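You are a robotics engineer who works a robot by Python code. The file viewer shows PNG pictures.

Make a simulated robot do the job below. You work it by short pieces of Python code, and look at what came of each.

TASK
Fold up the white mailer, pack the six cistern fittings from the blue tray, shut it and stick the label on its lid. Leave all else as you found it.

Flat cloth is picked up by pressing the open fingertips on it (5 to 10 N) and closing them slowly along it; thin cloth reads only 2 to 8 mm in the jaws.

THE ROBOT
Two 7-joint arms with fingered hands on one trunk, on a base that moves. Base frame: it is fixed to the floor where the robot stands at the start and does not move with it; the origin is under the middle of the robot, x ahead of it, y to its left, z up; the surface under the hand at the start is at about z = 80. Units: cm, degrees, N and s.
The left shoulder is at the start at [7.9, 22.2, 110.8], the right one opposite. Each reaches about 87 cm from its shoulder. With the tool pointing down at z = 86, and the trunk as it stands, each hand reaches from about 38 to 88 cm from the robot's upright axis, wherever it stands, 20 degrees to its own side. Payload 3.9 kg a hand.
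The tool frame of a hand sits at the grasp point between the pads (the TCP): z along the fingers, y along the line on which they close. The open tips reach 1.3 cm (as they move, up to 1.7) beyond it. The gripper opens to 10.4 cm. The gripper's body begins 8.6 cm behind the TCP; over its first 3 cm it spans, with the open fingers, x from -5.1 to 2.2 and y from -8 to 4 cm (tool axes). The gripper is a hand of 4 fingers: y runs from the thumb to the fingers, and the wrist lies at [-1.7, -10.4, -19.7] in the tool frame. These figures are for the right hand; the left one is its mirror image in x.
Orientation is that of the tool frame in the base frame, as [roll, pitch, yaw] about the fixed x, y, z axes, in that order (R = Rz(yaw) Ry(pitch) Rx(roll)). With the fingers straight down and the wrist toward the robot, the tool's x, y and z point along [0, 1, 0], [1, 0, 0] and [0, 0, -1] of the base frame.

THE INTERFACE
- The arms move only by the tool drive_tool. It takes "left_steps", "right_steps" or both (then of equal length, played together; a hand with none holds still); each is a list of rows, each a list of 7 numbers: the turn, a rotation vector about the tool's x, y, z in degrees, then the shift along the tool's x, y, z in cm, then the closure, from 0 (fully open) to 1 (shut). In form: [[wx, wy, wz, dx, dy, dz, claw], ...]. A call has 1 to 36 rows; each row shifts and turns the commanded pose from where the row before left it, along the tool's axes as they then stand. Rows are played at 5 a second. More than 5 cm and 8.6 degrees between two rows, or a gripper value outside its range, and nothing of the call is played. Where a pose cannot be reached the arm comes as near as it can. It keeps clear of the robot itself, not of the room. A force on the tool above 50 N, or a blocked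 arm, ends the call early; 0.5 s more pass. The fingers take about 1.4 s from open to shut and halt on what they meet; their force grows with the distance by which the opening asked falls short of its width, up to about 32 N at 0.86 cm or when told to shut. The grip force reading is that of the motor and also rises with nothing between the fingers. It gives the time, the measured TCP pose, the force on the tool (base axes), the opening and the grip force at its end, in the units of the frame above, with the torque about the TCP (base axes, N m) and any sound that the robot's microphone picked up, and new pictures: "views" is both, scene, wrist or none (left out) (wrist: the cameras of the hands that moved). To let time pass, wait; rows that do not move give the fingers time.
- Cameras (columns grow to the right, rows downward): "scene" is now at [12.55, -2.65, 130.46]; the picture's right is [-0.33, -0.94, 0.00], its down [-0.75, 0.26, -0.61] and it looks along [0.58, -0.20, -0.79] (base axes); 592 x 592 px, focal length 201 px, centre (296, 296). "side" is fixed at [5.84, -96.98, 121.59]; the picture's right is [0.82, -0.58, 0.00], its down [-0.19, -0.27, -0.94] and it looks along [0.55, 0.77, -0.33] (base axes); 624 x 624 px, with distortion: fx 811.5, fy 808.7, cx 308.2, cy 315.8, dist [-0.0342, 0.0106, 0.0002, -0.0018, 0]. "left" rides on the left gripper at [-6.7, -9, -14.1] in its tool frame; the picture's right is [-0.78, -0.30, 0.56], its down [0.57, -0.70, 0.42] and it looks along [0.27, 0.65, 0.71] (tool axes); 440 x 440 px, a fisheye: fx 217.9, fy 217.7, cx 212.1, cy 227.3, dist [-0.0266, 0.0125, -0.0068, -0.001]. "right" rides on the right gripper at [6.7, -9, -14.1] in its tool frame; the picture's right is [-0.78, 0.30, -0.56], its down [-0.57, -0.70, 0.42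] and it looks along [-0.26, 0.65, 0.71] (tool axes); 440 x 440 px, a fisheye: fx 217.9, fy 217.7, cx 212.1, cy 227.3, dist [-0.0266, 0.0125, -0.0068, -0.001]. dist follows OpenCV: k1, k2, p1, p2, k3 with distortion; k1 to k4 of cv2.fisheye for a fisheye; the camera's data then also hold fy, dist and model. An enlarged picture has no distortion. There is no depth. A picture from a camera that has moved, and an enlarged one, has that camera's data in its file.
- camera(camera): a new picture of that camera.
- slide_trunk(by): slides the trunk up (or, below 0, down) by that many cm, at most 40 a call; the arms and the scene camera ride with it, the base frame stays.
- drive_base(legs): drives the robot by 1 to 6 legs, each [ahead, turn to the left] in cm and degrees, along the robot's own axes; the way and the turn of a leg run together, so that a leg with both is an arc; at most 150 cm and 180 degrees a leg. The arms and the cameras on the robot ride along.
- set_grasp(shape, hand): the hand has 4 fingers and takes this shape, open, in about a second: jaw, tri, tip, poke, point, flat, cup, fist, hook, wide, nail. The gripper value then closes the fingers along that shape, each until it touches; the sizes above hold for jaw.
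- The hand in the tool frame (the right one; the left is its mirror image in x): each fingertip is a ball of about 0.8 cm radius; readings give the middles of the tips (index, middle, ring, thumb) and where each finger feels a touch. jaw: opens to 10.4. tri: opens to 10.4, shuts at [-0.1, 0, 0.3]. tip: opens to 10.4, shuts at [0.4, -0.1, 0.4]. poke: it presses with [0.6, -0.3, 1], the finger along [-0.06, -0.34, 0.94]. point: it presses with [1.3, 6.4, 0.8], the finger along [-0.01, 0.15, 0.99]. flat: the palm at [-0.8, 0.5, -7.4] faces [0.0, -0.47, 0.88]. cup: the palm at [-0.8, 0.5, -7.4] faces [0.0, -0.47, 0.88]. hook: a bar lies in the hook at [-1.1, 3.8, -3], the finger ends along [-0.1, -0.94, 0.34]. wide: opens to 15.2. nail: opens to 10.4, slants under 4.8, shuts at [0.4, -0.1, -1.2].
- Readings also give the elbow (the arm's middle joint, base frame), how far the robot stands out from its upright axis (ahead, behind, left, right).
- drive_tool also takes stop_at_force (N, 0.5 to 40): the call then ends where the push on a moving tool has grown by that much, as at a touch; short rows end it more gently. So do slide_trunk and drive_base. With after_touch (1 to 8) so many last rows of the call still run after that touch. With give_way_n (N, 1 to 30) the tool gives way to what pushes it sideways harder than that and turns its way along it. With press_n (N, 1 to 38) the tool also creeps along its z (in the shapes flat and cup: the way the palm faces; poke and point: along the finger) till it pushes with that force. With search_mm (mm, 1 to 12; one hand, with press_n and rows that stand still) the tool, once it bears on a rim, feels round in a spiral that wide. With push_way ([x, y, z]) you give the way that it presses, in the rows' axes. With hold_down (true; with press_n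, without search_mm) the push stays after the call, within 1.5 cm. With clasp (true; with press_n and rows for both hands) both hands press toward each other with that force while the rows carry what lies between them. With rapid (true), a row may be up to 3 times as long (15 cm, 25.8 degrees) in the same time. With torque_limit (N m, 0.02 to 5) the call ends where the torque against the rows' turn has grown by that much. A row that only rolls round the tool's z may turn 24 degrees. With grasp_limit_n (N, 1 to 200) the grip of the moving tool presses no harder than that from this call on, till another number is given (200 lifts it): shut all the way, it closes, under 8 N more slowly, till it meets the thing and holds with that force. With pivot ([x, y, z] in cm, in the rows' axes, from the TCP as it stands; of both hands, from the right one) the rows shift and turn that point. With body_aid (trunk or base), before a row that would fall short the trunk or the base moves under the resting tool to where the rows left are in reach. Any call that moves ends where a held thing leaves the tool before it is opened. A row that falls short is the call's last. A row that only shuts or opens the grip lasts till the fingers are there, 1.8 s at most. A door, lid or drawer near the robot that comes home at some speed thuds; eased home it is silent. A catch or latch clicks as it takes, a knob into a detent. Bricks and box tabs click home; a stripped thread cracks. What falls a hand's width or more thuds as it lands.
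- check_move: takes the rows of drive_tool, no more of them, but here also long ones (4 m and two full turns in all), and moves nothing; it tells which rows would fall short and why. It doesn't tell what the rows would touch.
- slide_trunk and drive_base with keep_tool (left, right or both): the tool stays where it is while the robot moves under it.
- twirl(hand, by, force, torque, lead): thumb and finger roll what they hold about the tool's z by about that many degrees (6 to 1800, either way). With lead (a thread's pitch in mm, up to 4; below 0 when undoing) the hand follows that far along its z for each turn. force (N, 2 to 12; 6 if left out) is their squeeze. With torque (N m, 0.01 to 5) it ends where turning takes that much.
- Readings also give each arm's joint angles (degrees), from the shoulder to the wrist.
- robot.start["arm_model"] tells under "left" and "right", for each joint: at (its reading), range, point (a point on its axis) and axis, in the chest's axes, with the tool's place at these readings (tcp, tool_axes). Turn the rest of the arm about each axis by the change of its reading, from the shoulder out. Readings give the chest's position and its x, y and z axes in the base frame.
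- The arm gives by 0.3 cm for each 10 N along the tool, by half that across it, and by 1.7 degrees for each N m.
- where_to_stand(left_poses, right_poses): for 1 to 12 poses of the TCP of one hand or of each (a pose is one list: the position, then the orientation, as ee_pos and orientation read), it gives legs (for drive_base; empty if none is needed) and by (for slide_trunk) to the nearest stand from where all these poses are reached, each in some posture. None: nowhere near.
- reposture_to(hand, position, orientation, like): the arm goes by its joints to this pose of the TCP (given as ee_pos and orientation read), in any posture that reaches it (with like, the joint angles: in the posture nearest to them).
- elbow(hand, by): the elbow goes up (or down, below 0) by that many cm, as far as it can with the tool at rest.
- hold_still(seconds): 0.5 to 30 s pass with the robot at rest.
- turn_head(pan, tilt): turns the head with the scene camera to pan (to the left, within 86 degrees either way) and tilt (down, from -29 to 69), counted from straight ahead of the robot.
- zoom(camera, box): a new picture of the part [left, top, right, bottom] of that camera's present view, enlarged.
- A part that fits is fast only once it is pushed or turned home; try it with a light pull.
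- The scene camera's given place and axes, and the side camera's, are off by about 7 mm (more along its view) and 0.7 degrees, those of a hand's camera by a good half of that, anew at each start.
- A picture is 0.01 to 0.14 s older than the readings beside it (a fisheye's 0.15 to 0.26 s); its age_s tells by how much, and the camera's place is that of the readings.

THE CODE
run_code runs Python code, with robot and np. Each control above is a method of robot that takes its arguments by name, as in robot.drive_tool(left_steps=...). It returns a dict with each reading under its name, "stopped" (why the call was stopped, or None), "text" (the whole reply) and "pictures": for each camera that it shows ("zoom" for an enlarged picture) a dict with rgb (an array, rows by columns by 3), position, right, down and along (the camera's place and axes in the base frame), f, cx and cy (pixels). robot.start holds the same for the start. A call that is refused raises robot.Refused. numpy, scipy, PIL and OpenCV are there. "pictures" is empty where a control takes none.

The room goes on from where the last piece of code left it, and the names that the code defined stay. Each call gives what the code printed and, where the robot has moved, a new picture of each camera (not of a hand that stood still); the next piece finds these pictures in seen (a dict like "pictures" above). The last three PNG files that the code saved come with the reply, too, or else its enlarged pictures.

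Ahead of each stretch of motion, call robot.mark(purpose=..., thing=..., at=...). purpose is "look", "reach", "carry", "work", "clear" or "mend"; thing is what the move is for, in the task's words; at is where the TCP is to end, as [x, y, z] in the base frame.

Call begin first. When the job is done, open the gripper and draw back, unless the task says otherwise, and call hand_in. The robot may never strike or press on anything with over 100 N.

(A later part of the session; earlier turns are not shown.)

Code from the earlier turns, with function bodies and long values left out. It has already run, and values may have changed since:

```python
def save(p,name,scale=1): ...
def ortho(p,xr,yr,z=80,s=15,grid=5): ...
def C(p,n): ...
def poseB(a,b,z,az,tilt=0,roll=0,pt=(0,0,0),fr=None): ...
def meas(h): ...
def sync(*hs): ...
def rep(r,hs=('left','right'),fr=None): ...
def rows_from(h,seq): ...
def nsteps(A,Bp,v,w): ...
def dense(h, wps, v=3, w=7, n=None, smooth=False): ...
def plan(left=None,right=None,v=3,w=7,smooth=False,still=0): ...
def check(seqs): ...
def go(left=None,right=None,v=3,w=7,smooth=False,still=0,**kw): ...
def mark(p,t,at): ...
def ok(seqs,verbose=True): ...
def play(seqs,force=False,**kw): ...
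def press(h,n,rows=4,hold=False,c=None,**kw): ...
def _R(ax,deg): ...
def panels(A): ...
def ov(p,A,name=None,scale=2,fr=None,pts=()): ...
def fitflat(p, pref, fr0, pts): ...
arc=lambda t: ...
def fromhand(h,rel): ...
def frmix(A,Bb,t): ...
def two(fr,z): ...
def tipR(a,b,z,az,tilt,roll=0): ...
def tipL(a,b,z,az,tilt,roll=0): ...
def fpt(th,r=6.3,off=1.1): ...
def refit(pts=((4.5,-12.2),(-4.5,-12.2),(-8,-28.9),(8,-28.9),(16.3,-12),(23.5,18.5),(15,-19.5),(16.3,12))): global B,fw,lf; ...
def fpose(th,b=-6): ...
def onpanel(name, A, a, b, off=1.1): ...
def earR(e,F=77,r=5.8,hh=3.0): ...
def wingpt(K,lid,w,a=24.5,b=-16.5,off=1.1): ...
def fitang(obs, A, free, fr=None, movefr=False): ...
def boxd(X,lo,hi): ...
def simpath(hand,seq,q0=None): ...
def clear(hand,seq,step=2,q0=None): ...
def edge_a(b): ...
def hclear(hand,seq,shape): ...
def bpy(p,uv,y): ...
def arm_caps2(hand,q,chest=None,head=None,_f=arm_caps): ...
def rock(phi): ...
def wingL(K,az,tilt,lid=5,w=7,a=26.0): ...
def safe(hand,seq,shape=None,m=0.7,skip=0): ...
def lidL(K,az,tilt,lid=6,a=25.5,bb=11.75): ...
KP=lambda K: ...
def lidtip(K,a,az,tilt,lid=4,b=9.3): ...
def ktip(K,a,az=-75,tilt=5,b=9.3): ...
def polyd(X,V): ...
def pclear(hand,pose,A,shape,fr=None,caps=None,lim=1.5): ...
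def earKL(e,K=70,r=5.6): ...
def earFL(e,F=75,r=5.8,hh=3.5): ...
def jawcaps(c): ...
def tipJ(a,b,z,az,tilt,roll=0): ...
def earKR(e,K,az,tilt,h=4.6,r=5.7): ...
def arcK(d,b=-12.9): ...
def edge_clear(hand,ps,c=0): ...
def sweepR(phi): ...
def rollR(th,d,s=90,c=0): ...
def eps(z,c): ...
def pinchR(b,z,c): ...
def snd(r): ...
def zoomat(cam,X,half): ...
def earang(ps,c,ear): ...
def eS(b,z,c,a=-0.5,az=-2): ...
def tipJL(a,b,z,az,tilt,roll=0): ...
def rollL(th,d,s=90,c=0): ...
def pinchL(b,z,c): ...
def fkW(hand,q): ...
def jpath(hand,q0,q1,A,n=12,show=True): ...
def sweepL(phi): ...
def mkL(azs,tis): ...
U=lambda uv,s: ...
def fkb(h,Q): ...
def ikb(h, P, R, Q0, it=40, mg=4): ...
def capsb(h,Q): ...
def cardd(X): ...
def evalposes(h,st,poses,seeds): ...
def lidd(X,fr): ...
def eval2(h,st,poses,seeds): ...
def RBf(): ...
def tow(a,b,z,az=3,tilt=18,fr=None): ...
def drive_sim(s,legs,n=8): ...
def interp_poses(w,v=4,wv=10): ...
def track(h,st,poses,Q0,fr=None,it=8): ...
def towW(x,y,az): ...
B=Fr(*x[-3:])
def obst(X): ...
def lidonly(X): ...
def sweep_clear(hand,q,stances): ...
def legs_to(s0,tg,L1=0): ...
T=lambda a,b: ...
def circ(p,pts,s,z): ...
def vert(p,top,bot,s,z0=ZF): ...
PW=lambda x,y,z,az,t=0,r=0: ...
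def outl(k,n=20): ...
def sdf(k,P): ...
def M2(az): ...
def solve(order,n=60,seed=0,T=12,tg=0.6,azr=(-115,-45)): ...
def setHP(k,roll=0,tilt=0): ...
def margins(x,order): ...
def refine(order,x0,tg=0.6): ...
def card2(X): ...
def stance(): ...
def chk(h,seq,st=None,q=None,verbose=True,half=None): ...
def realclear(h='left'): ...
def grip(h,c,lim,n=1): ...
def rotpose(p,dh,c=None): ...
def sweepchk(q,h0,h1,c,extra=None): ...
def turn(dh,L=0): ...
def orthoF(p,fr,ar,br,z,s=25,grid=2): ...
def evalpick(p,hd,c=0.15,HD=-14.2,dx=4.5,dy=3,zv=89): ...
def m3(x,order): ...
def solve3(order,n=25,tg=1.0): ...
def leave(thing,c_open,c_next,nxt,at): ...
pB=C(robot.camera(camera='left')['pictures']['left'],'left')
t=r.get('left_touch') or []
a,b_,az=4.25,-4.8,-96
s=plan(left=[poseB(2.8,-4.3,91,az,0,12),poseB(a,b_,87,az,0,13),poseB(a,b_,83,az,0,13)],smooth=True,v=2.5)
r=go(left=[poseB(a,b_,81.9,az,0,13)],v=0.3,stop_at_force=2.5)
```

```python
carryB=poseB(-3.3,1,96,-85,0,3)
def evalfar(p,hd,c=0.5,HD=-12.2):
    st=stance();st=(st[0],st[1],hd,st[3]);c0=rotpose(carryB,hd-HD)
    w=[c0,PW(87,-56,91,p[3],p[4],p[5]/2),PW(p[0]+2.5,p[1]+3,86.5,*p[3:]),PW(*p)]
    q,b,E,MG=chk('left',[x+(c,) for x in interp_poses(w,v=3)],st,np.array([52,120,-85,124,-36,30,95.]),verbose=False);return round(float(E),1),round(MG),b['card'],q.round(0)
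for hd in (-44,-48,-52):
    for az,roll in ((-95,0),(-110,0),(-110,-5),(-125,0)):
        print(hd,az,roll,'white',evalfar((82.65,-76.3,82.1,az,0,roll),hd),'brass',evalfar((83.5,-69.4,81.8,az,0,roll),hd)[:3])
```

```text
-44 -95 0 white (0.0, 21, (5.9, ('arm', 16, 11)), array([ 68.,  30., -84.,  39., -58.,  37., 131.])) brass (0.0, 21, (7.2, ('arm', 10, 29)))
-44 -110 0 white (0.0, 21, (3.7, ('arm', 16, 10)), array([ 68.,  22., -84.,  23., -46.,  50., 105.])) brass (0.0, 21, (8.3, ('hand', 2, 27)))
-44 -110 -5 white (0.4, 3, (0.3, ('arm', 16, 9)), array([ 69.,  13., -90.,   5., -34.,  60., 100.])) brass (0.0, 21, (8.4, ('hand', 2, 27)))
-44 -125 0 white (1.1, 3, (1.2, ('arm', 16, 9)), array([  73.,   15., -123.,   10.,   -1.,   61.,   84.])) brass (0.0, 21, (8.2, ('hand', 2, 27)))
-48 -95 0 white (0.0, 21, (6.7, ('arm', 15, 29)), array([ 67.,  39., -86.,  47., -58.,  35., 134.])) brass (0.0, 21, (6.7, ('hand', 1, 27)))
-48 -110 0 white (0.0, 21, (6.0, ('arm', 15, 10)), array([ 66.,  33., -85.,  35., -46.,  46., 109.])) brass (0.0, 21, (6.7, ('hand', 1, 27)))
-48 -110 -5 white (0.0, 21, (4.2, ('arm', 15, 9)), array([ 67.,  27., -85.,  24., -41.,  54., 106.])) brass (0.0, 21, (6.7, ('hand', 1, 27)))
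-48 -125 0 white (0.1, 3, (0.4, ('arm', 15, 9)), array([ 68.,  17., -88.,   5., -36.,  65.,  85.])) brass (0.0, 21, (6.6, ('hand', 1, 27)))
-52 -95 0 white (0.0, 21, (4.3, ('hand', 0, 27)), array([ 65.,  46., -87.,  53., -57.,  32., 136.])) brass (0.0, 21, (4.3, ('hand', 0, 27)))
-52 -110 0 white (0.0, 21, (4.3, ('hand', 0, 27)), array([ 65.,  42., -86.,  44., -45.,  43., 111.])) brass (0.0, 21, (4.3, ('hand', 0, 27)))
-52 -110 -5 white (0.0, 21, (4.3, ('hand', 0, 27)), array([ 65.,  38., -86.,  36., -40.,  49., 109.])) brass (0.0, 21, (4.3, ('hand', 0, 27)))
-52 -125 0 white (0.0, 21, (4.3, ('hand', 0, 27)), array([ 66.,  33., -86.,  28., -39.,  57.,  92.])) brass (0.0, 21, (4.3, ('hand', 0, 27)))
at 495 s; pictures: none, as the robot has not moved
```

```python
def leave(thing,c_open,c_next,nxt,at,da=0,db=0):
    P0,R0=meas('left');mark('clear',thing,P0+[0,0,8]);grip('left',c_open,10,1);sync('left')
    s=plan(left=[(P0+[0,0,2.5],R0,c_open),(P0+B.R@[da,db,7.5],R0,c_open),carryB+(c_next,)],smooth=True,v=3.2);_,b,E,_=chk('left',s['left'])
    assert min(v[0] for v in b.values())>0.1
    r=play(s);snd(r);mark('reach',nxt,at)
    global pB
    pB=C(robot.camera(camera='left')['pictures']['left'],'left');orthoF(pB,B,(-10,10),(-14,14),82.2,s=28,grid=2).save('ob.png');return r
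r=leave('chrome button (cistern fitting)',0.45,0.55,'white cap (cistern fitting)',(82.65,-76.3,82.1),da=-1.2,db=0.5)
sweepchk(np.array(r['left_joint angles']),stance()[2],-49,0.55)
r=turn(-49-stance()[2])
s=plan(left=[PW(86.5,-56,91,-102,0,0)+(0.55,),PW(84.5,-70,87.5,-100,0,0)+(0.58,),PW(82.9,-75.6,85.8,-100,0,0)+(0.6,)],smooth=True,v=3.5);_,b,E,_=chk('left',s['left'])
assert b['card'][0]>4 and min(v[0] for v in b.values())>1
r=play(s);realclear();print(r['left_elbow'])
pC=C(robot.camera(camera='left')['pictures']['left'],'left')
ortho(pC,(77,90),(-82,-65),z=82.4,s=45,grid=1).save('o.png')
z=zoomat('left',(82.65,-76.3,82),45);save(z,'z.png',1.3)
```

```text
t 496.7 stopped: None
  left B [ 4.32 -4.91 82.1 ] ori [-179.9, -12.9, 11.4] F(B) [-0.12 -0.38  1.2 ] w 5.58 gf 0.0 q [ 43  90 -82  98 -38  22  82]
  * left_mean force [0.03, 0.14, 0.52]
  * right_mean force [-0.08, 0.13, -0.18]
  * left joints allow a turn about the tool's z of [270.0, -180.0]
   tips [[-1.0, 3.58, 0.4], [1.11, 3.6, 0.39], [3.37, 3.57, -0.03], [-0.01, -3.67, 0.31]]
left err 0.0 mg 21 q [ 51. 121. -84. 123. -34.  32. 100.] {'K': (0.5, ('hand', 0, 9)), 'lid': (1.2, ('hand', 0, 10)), 'tuck': (2.1, ('arm', 1, 20)), 'wL': (1.6, ('arm', 0, 20)), 'sR': (1.4, ('hand', 0, 12)), 'inR': (0.8, ('hand', 0, 12)), 'wR': (1.8, ('hand', 0, 12))}
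t 498.5 stopped: None
  left B [-3.2   0.95 96.08] ori [179.7, -2.9, 22.1] F(B) [-0.13 -0.07 -0.6 ] w 4.65 gf 0.1 q [ 48 121 -82 123 -32  32  97]
  * left joints allow a turn about the tool's z of [310.0, -50.0]
    left off by [ 0.1  -0.05  0.08] 0.4 deg
sweep {'lcard': (6.5, 'hand', -49), 'ltuck': (3.8, 'arm', -36)}
t 500.9 stopped: None
  left B [ -8.52 -31.69  95.84] ori [179.6, -2.9, -14.9] F(B) [ 1.04  0.3  -0.4 ] w 4.66 gf 0.0 q [ 48 121 -82 123 -32  32  97]
base [28.03, -31.55, -49.3] chest [28.08, -31.33, 120.32]
left err 0.0 mg 29 q [ 68.  45. -84.  52. -57.  39. 131.] {'card': (5.9, ('arm', 10, 29))}
t 504.2 stopped: None
  left B [-15.72 -65.88  85.73] ori [179.9, -0.2, -10.2] F(B) [ 0.16 -0.16  0.9 ] w 4.17 gf 0.1 q [ 69  46 -86  54 -55  38 131]
  * left joints allow a turn about the tool's z of [30.0, -20.0]
    left off by [-0.13  0.02 -0.07] 0.3 deg
real card clearance 5.8 29
[77.22, -34.1, 115.49]
at 504 s; pictures: scene, right, left, side, ob.png, o.png, z.png
```

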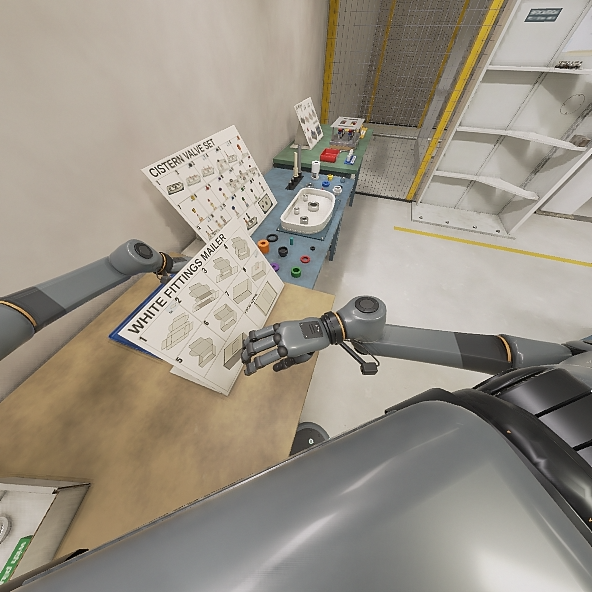

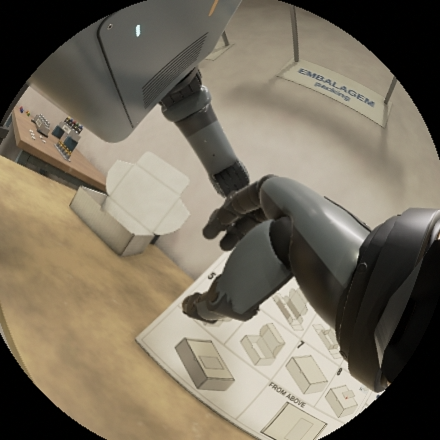

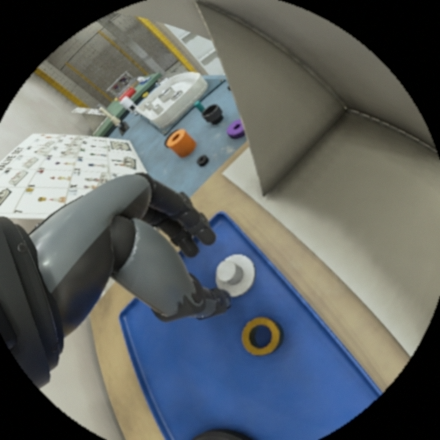

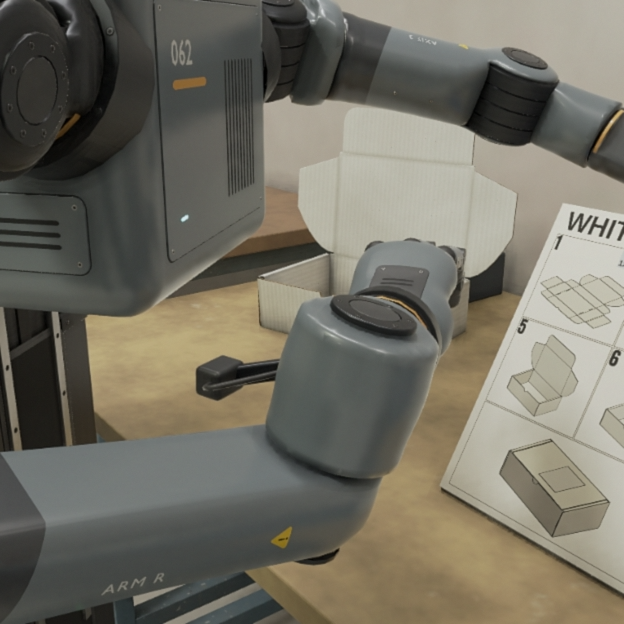

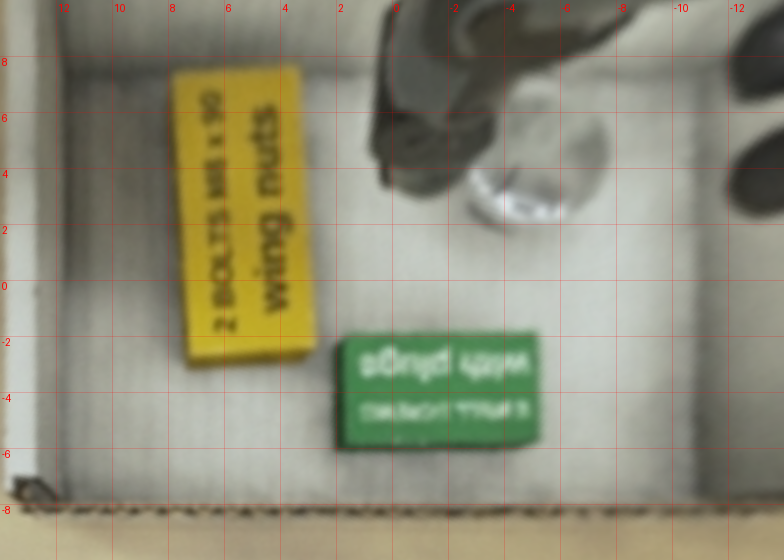

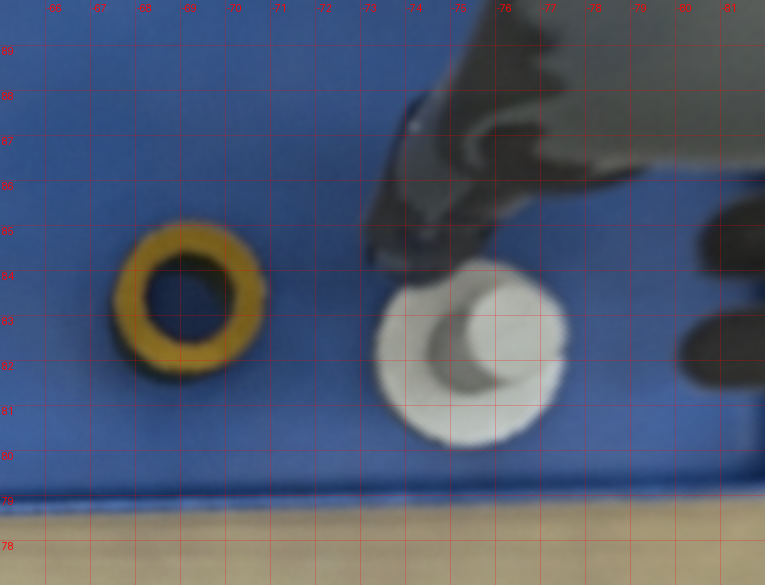

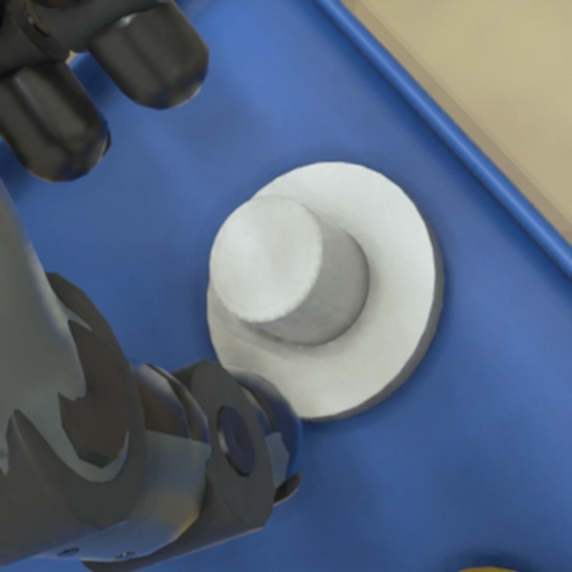

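```python
r=go(left=[PW(82.65,-76.5,83.8,-100)+(0.62,),PW(82.65,-76.5,82.8,-100)+(0.64,)],v=1.6)
r=go(left=[PW(82.65,-76.5,82.25,-100)],v=0.3,stop_at_force=2.5);realclear()
r=grip('left',0.92,8,2)
t=r.get('left_touch') or []
if sum(x is not None for x in t)>=3:
    mark('carry','white cap (cistern fitting)',B.w([1.3,-0.1,82.2]));sync('left')
    carry=rotpose(poseB(-3,0.5,96,-80,0,0),stance()[2]+12)
    s=plan(left=[PW(82.9,-76,85.3,-100),PW(84.8,-69,88,-100),PW(86.5,-56,91.5,-100),carry],smooth=True,v=3.5);qe,b,E,_=chk('left',s['left'])
    assert b['card'][0]>4 and min(v[0] for v in b.values())>1
    r=play(s);snd(r);print(r.get('left_touch'));sweepchk(np.array(r['left_joint angles']),stance()[2],-12,0.8)
```

```text
t 505.4 stopped: None
  left B [-16.11 -66.67  82.75] ori [-180.0, -0.1, -10.2] F(B) [-0.24 -0.76 -0.4 ] w 3.76 gf 0.0 q [ 66  41 -85  47 -54  37 127]
  * left joints allow a turn about the tool's z of [20.0, -20.0]
    left off by [-0.01  0.01 -0.05] 0.2 deg
t 506.1 stopped: None
  left B [-16.23 -66.61  82.37] ori [179.9, -0.1, -10.2] F(B) [ 0.02  0.73 -0.4 ] w 3.76 gf 0.1 q [ 66  40 -85  46 -54  37 126]
  * left joints allow a turn about the tool's z of [20.0, -20.0]
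    left off by [-0.12  0.07  0.12] 0.2 deg
real card clearance 7.4 29
t 507.2 stopped: None
  left B [-16.24 -66.61  82.38] ori [179.9, -0.1, -10.2] F(B) [0.06 0.19 0.6 ] w 1.81 gf 7.7 q [ 66  40 -85  46 -54  37 126]
  * left_mean force [0.04, -0.03, -0.03]
  * left_touch [[-0.61, 1.16, 0.28], None, None, [-0.07, -0.89, 0.21]]
  * right_mean force [0.0, -0.1, -0.05]
  * left joints allow a turn about the tool's z of [20.0, -20.0]
   tips [[-0.79, 1.65, 0.41], [1.08, 1.66, 0.29], [3.02, 1.04, 0.07], [0.12, -1.48, 0.2]]
at 507 s; pictures: scene, left, side
```

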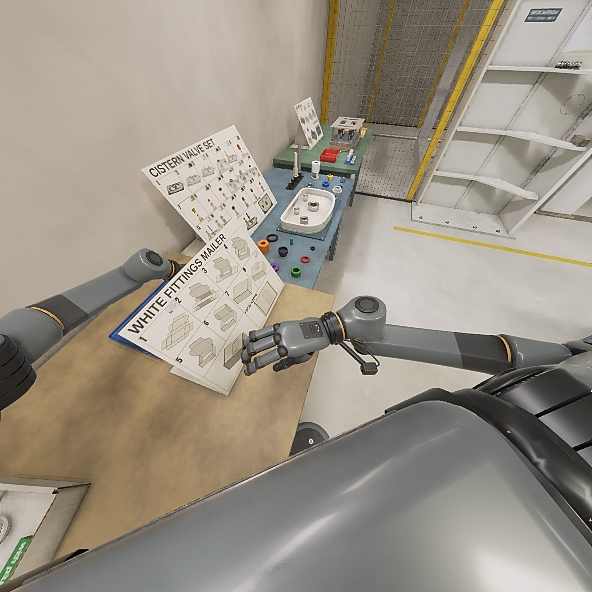

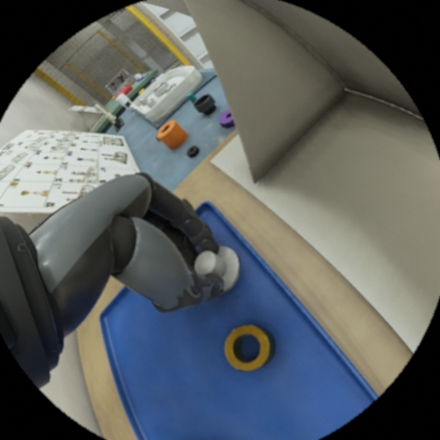

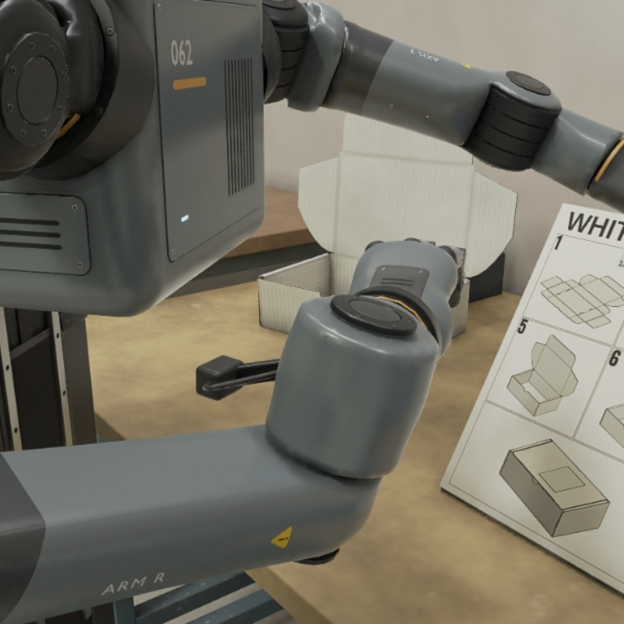

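```python
mark('carry','white cap (cistern fitting)',B.w([1.3,-0.1,82.2]));sync('left')
carry=rotpose(poseB(-3,0.5,96,-84,0,0),stance()[2]+13)
s=plan(left=[PW(82.9,-76,85.3,-100),PW(84.8,-69,88,-100),PW(86.5,-56,91.5,-100),carry],smooth=True,v=3.5);qe,b,E,_=chk('left',s['left'])
assert b['card'][0]>4 and min(v[0] for v in b.values())>1
r=play(s);snd(r);print(r.get('left_touch'));sweepchk(np.array(r['left_joint angles']),stance()[2],-13,0.8)
assert not r['stopped'] and r['left_grip_width']>1.2
r=turn(-13-stance()[2])
s=plan(left=[poseB(0.8,0,90,-75),poseB(1.3,-0.2,83,-72)],smooth=True,v=2.5);chk('left',[(p[0],p[1],0.72) for p in s['left']])
pB=C(robot.camera(camera='left')['pictures']['left'],'left');orthoF(pB,B,(-10,10),(-14,14),82.2,s=28,grid=2).save('ob.png')
```

```text
left err 0.0 mg 23 q [ 47. 120. -80. 121. -32.  34. 101.] {'card': (6.1, ('arm', 0, 29))}
t 510.1 stopped: None
  left B [ -8.45 -31.63  95.95] ori [-180.0, 0.1, -12.6] F(B) [-0.35 -0.1   0.  ] w 1.74 gf 8.1 q [ 46 120 -79 121 -32  34 101]
  * left_touch [[-0.55, 1.02, 0.43], None, None, [0.02, -0.77, 0.15]]
  * left joints allow a turn about the tool's z of [310.0, -30.0]
    left off by [-0.11  0.08 -0.05] 0.3 deg
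[[-0.55, 1.02, 0.43], None, None, [0.02, -0.77, 0.15]]
sweep {'lcard': (6.6, 'hand', -49), 'ltuck': (3.0, 'arm', -36)}
t 512.4 stopped: None
  left B [-2.86  0.04 96.05] ori [-179.9, 0.2, 23.2] F(B) [ 1.01 -0.11  0.3 ] w 1.53 gf 8.5 q [ 46 120 -78 121 -32  34 101]
  * left_touch [[-0.54, 1.12, 0.36], [0.66, 0.89, 0.34], None, [0.0, -0.9, 0.36]]
base [27.63, -31.57, -13.2] chest [28.16, -31.33, 120.13]
left err 0.0 mg 26 q [ 37. 101. -83. 108. -29.  16.  99.] {'K': (1.7, ('hand', 5, 12)), 'lid': (1.8, ('hand', 5, 15))}
at 512 s; pictures: scene, right, left, side, ob.png
```

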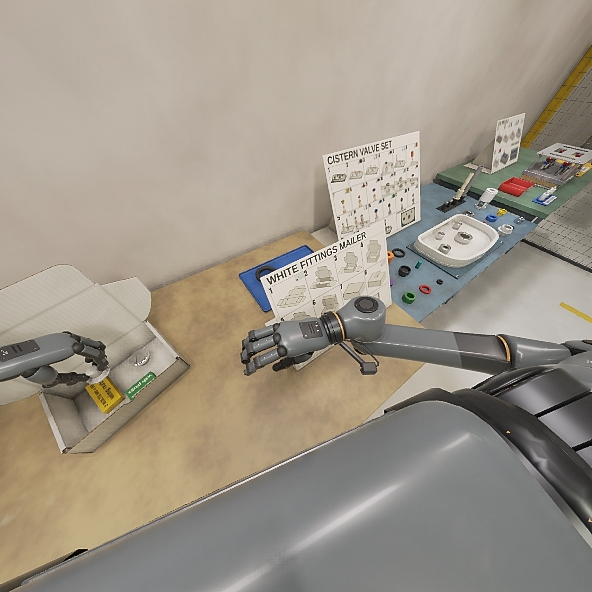

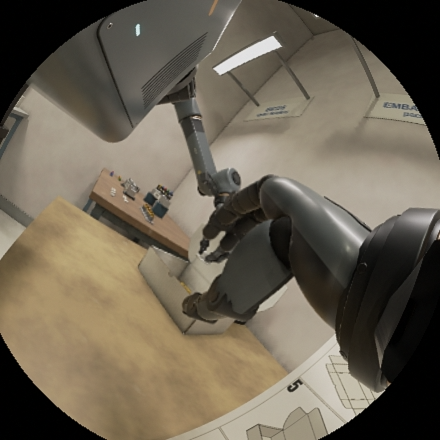

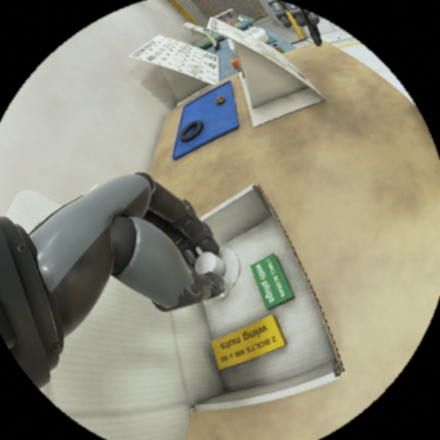

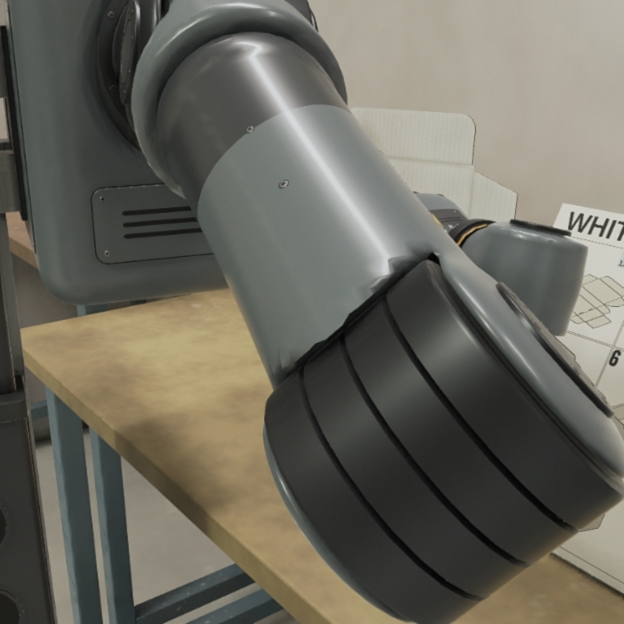

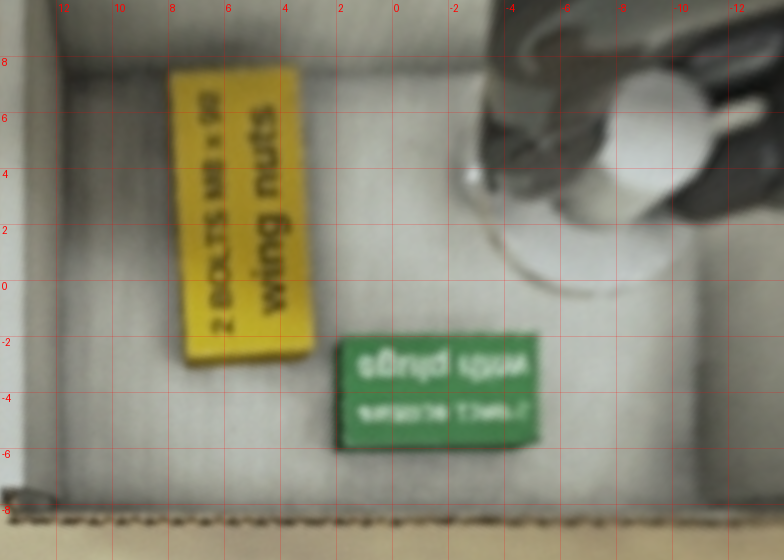

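```python
s=plan(left=[poseB(0.9,-0.1,90,-76),poseB(1.45,-0.25,83,-72)],smooth=True,v=2.5)
r=play(s);snd(r)
r=go(left=[poseB(1.45,-0.25,81.9,-72)],v=0.3,stop_at_force=2.5);snd(r);print(r['left_force'],r.get('left_touch'))
```

```text
t 514.1 stopped: None
  left B [ 1.45 -0.32 82.95] ori [-179.9, 0.2, 35.7] F(B) [0.47 0.48 0.  ] w 1.5 gf 8.4 q [ 36 101 -82 108 -30  16 100]
  * left_touch [[-0.55, 1.12, 0.44], [0.61, 0.92, 0.29], None, [0.05, -0.97, 0.32]]
  * left joints allow a turn about the tool's z of [320.0, -10.0]
    left off by [-0.   -0.07 -0.05] 0.4 deg
t 515.1 stopped: stopped in row 3 (left hand): the force on the tool changed by as much as was asked; the commanded pose now lies on the row's line, as far along as the tool got
  left B [ 1.47 -0.31 82.78] ori [-179.9, 0.0, 35.6] F(B) [-0.31 -0.32  0.5 ] w 1.47 gf 7.9 q [ 36 100 -82 108 -30  16  99]
  * left_touch [[-0.59, 0.97, 0.45], [0.59, 0.92, 0.26], None, [-0.01, -0.9, 0.35]]
  * left joints allow a turn about the tool's z of [320.0, -10.0]
  * stopped in row 3 (left hand) the force on the tool changed by as much as was asked; the commanded pose now lies on the row's line, as far along as the tool got
    left off by [ 0.02 -0.06  0.88] 0.2 deg
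[-0.2, -0.4, 0.5] [[-0.59, 0.97, 0.45], [0.59, 0.92, 0.26], None, [-0.01, -0.9, 0.35]]
at 515 s; pictures: scene, left, side
```

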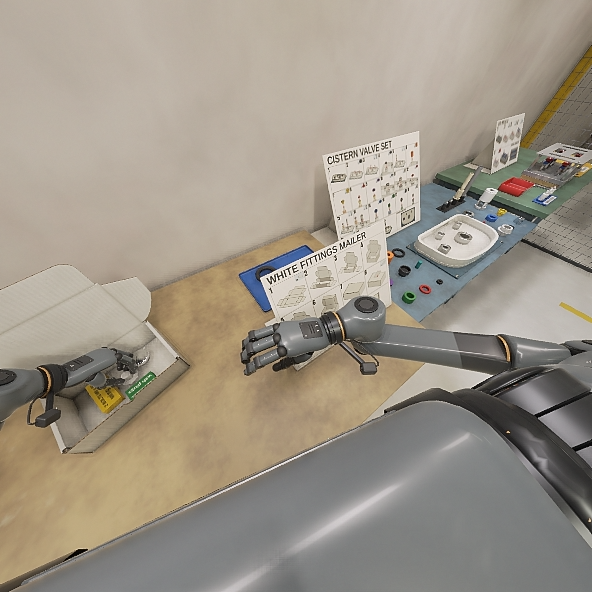

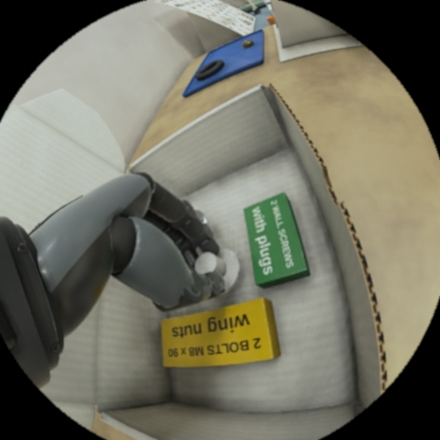

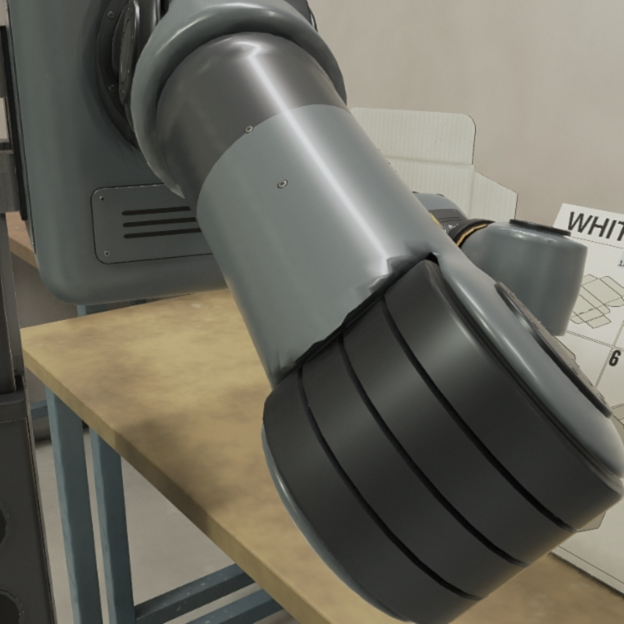

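```python
r=go(left=[poseB(1.45,-0.3,82.1,-72)],v=0.25,stop_at_force=3);snd(r);print(r['left_force'],r.get('left_touch'))
z=zoomat('left',B.w([1.4,-0.3,81.5]),55);save(z,'z.png',1.2)
```

```text
t 516.1 stopped: stopped in row 3 (left hand): the force on the tool changed by as much as was asked; the commanded pose now lies on the row's line, as far along as the tool got
  left B [ 1.45 -0.23 82.68] ori [-179.9, 0.0, 35.6] F(B) [ 0.73 -0.02  0.6 ] w 1.29 gf 7.8 q [ 36 101 -82 108 -29  16  99]
  * left_touch [[-0.6, 1.08, 0.36], [1.14, 3.18, 0.26], None, [0.0, -0.86, 0.38]]
  * left joints allow a turn about the tool's z of [320.0, -10.0]
  * stopped in row 3 (left hand) the force on the tool changed by as much as was asked; the commanded pose now lies on the row's line, as far along as the tool got
    left off by [0.   0.07 0.58] 0.2 deg
[0.7, 0.2, 0.6] [[-0.6, 1.08, 0.36], [1.14, 3.18, 0.26], None, [0.0, -0.86, 0.38]]
at 516 s; pictures: scene, side, z.png
```

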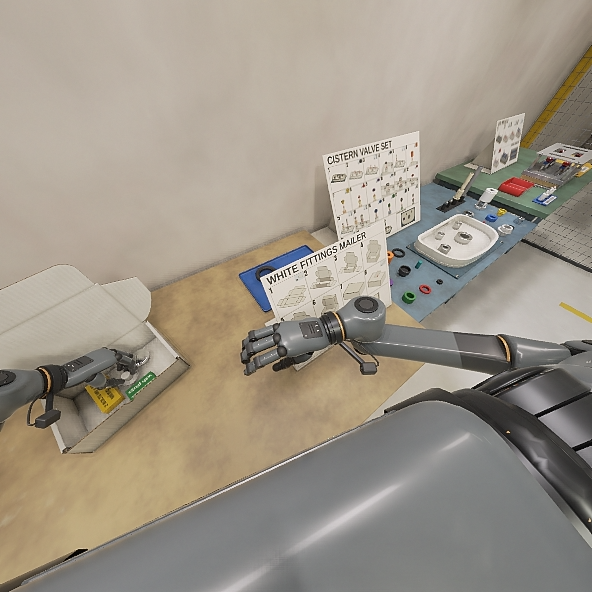

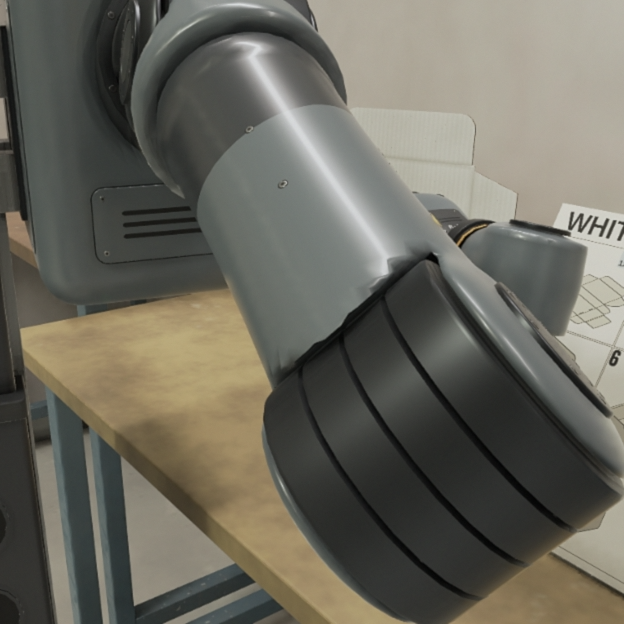

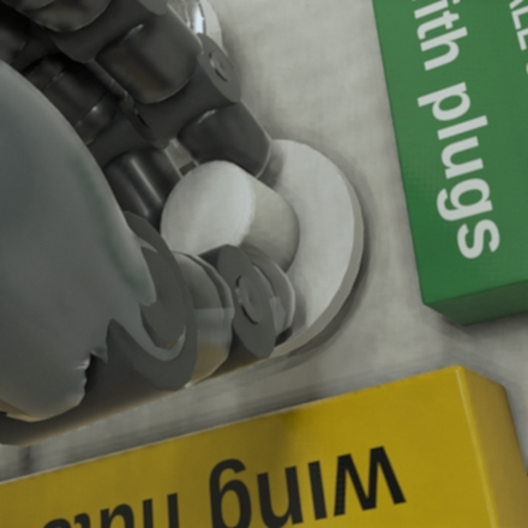

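```python
r=go(left=[poseB(0.8,-0.05,82.55,-74),poseB(0.75,-0.05,82.1,-74)],v=0.3,stop_at_force=3);snd(r);print(r['left_force'],r.get('left_touch'))
```

```text
t 517.3 stopped: None
  left B [ 0.7  -0.12 82.19] ori [179.9, -0.3, 33.0] F(B) [0.14 0.79 1.  ] w 1.28 gf 8.4 q [ 33 100 -80 108 -27  16  94]
  * left_touch [[-0.61, 1.19, 0.41], [0.53, 0.91, 0.35], None, [-0.01, -0.87, 0.27]]
  * left joints allow a turn about the tool's z of [320.0, -10.0]
    left off by [-0.05 -0.07  0.09] 0.5 deg
[-0.1, 0.8, 1.0] [[-0.61, 1.19, 0.41], [0.53, 0.91, 0.35], None, [-0.01, -0.87, 0.27]]
at 517 s; pictures: scene, left, side
```

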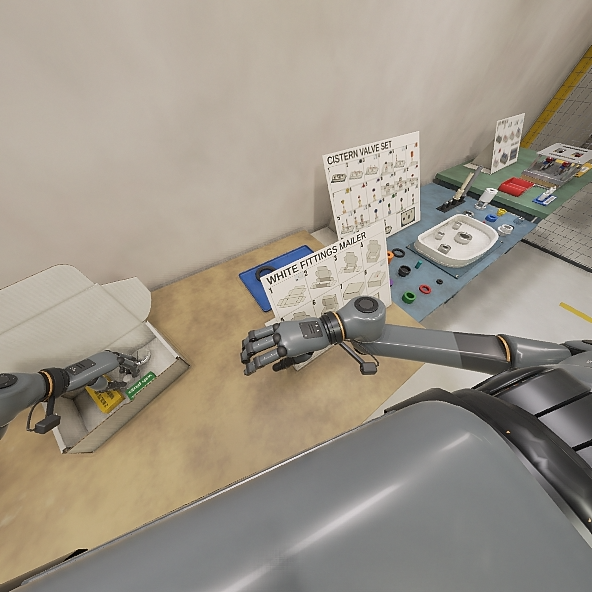

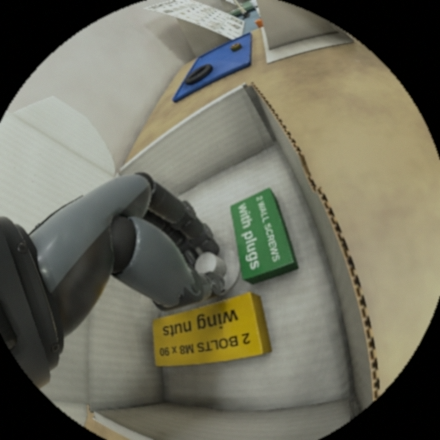

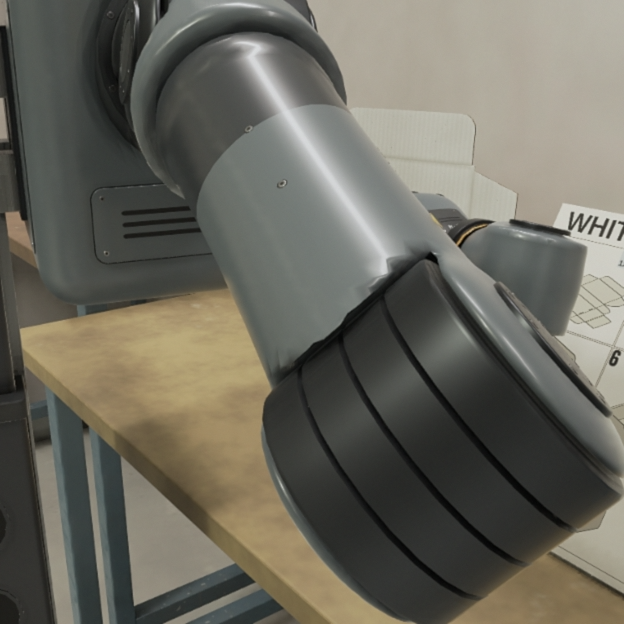

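```python
r=leave('white cap (cistern fitting)',0.77,0.47,'brass ring (cistern fitting)',(83.5,-69.2,81.9),da=-0.5)
sweepchk(np.array(r['left_joint angles']),stance()[2],-44,0.47)
r=turn(-44-stance()[2])
s=plan(left=[PW(86.5,-54,90.5,-102,0,0)+(0.47,),PW(84.8,-64,87,-102,0,0)+(0.47,),PW(83.7,-68.8,84.8,-102,0,0)+(0.47,)],smooth=True,v=3.5);_,b,E,_=chk('left',s['left'])
assert b['card'][0]>4 and min(v[0] for v in b.values())>1
r=play(s);realclear();print(r['left_elbow'])
pC=C(robot.camera(camera='left')['pictures']['left'],'left')
ortho(pC,(77,100),(-76,-54),z=82.1,s=35,grid=1).save('o.png')
```

```text
t 518.5 stopped: None
  left B [ 0.7  -0.1  82.15] ori [179.9, -0.1, 33.1] F(B) [ 0.26 -0.5   0.2 ] w 2.22 gf 0.1 q [ 33 100 -81 108 -27  16  94]
  * left_mean force [0.2, -0.13, 0.51]
  * left_touch [None, None, None, [0.19, -3.22, -0.24]]
  * right_mean force [-0.08, 0.02, 0.23]
  * left joints allow a turn about the tool's z of [320.0, -10.0]
   tips [[-0.82, 2.07, 0.47], [1.04, 1.97, 0.37], [3.12, 1.63, 0.0], [-0.02, -1.96, 0.33]]
left err 0.0 mg 20 q [ 44. 123. -79. 124. -29.  31.  95.] {'K': (2.6, ('hand', 0, 12)), 'lid': (2.7, ('hand', 0, 12))}
t 520.0 stopped: None
  left B [-3.26  1.07 96.05] ori [-179.9, -2.7, 22.2] F(B) [ 0.1  -0.35  0.1 ] w 5.09 gf 0.0 q [ 42 124 -77 124 -28  31  94]
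  * left joints allow a turn about the tool's z of [310.0, -50.0]
    left off by [0.04 0.07 0.05] 0.4 deg
sweep {}
t 522.1 stopped: None
  left B [ -6.26 -26.51  96.09] ori [-179.9, -2.7, -8.7] F(B) [-0.27 -0.54  0.4 ] w 5.21 gf 0.1 q [ 42 124 -77 124 -28  31  94]
base [28.33, -31.19, -44.3] chest [28.17, -31.3, 120.13]
left err 0.0 mg 27 q [ 62.  47. -75.  59. -64.  42. 128.] {'card': (7.4, ('arm', 9, 29))}
t 524.8 stopped: None
  left B [-12.81 -59.62  84.85] ori [-179.9, -0.2, -11.7] F(B) [-0.07  0.44  0.9 ] w 5.22 gf 0.1 q [ 63  48 -77  59 -63  41 128]
  * left joints allow a turn about the tool's z of [40.0, -20.0]
    left off by [-0.01  0.03  0.05] 0.4 deg
real card clearance 7.3 29
[77.02, -27.57, 114.02]
at 525 s; pictures: scene, right, left, side, ob.png, o.png
```

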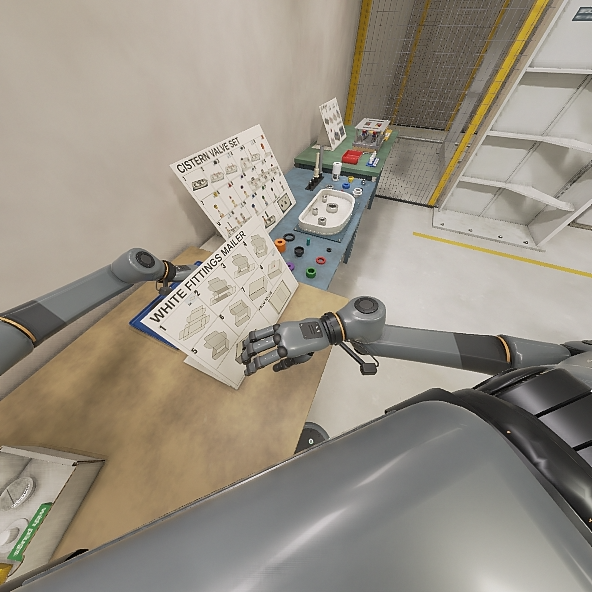

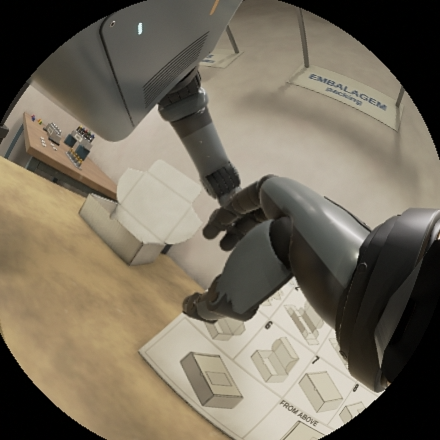

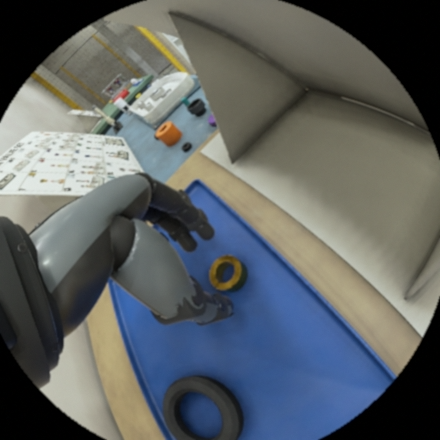

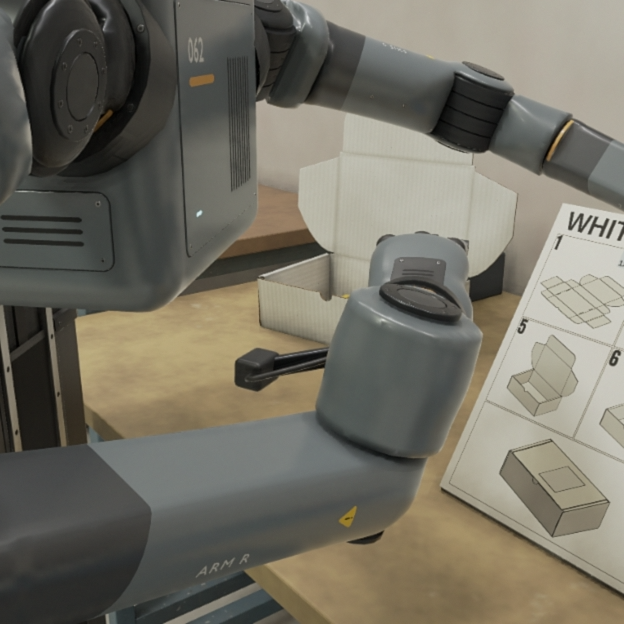

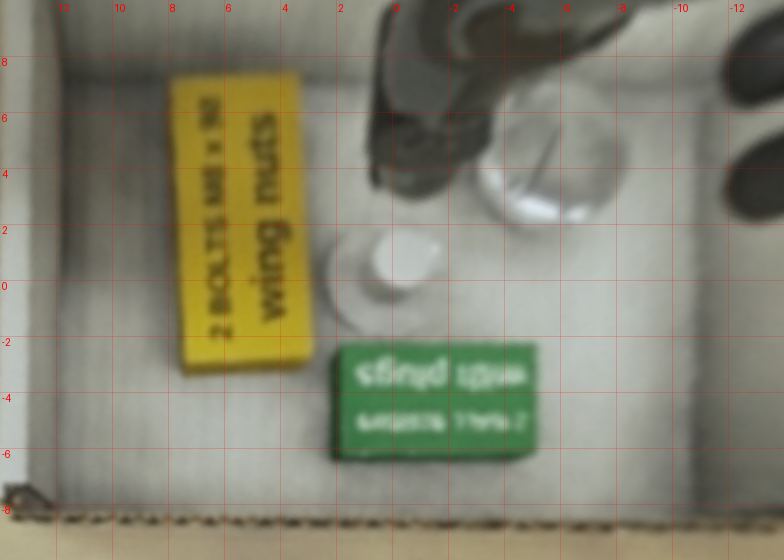

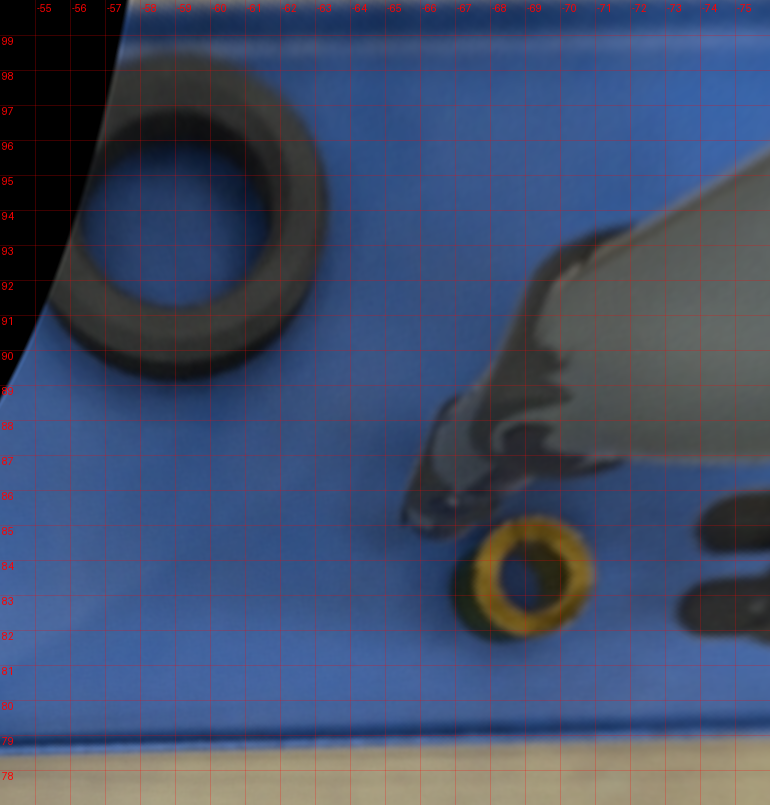

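```python
r=go(left=[PW(83.55,-69.22,83.2,-102)+(0.48,),PW(83.55,-69.22,81.95,-102)+(0.5,)],v=1.3)
r=grip('left',0.82,9,2)
t=r.get('left_touch') or []
assert sum(x is not None for x in t)>=2
mark('carry','brass ring (cistern fitting)',B.w([-0.4,-6.2,81.9]));sync('left')
carry=rotpose(poseB(-3,-1,95,-88,0,0),stance()[2]+12)
s=plan(left=[PW(83.8,-68.8,85,-102),PW(85,-62,88,-102),PW(85.5,-52,91.5,-102),carry],smooth=True,v=3.5);qe,b,E,_=chk('left',s['left'])
assert b['card'][0]>4 and min(v[0] for v in b.values())>1
r=play(s);snd(r);print(r.get('left_touch'));sweepchk(np.array(r['left_joint angles']),stance()[2],-12,0.7)
```

```text
t 525.9 stopped: None
  left B [-12.99 -60.04  81.88] ori [180.0, -0.1, -11.7] F(B) [-0.16 -0.16 -1.2 ] w 5.31 gf 0.0 q [ 60  44 -77  55 -62  40 125]
  * left joints allow a turn about the tool's z of [30.0, -20.0]
    left off by [ 0.07 -0.03 -0.07] 0.3 deg
t 527.5 stopped: None
  left B [-12.97 -60.05  81.88] ori [-179.9, -0.2, -11.7] F(B) [-0.32 -0.01  0.8 ] w 2.55 gf 9.3 q [ 60  44 -77  55 -62  40 125]
  * left_mean force [-0.07, -0.02, 0.3]
  * left_touch [[-0.62, 1.51, 0.39], [0.68, 1.42, 0.39], None, [0.18, -1.67, 0.3]]
  * right_mean force [0.14, 0.16, 0.02]
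  * left joints allow a turn about the tool's z of [30.0, -20.0]
   tips [[-0.9, 2.01, 0.42], [1.03, 1.94, 0.5], [3.13, 1.31, 0.01], [0.09, -2.32, 0.19]]
left err 0.0 mg 26 q [ 36. 115. -68. 118. -34.  35. 101.] {'card': (7.1, ('arm', 1, 29))}
t 530.4 stopped: None
  left B [ -7.48 -29.53  94.9 ] ori [179.8, 0.2, -13.0] F(B) [ 0.18 -1.1  -1.1 ] w 2.41 gf 9.2 q [ 36 115 -67 118 -33  35 101]
  * left_touch [[-0.55, 1.53, 0.44], [0.77, 1.44, 0.43], None, [0.09, -1.71, 0.25]]
  * left joints allow a turn about the tool's z of [310.0, -30.0]
    left off by [ 0.16 -0.11 -0.1 ] 0.3 deg
[[-0.55, 1.53, 0.44], [0.77, 1.44, 0.43], None, [0.09, -1.71, 0.25]]
sweep {'lcard': (8.8, 'hand', -44), 'ltuck': (2.3, 'arm', -35)}
at 530 s; pictures: scene, left, side
```

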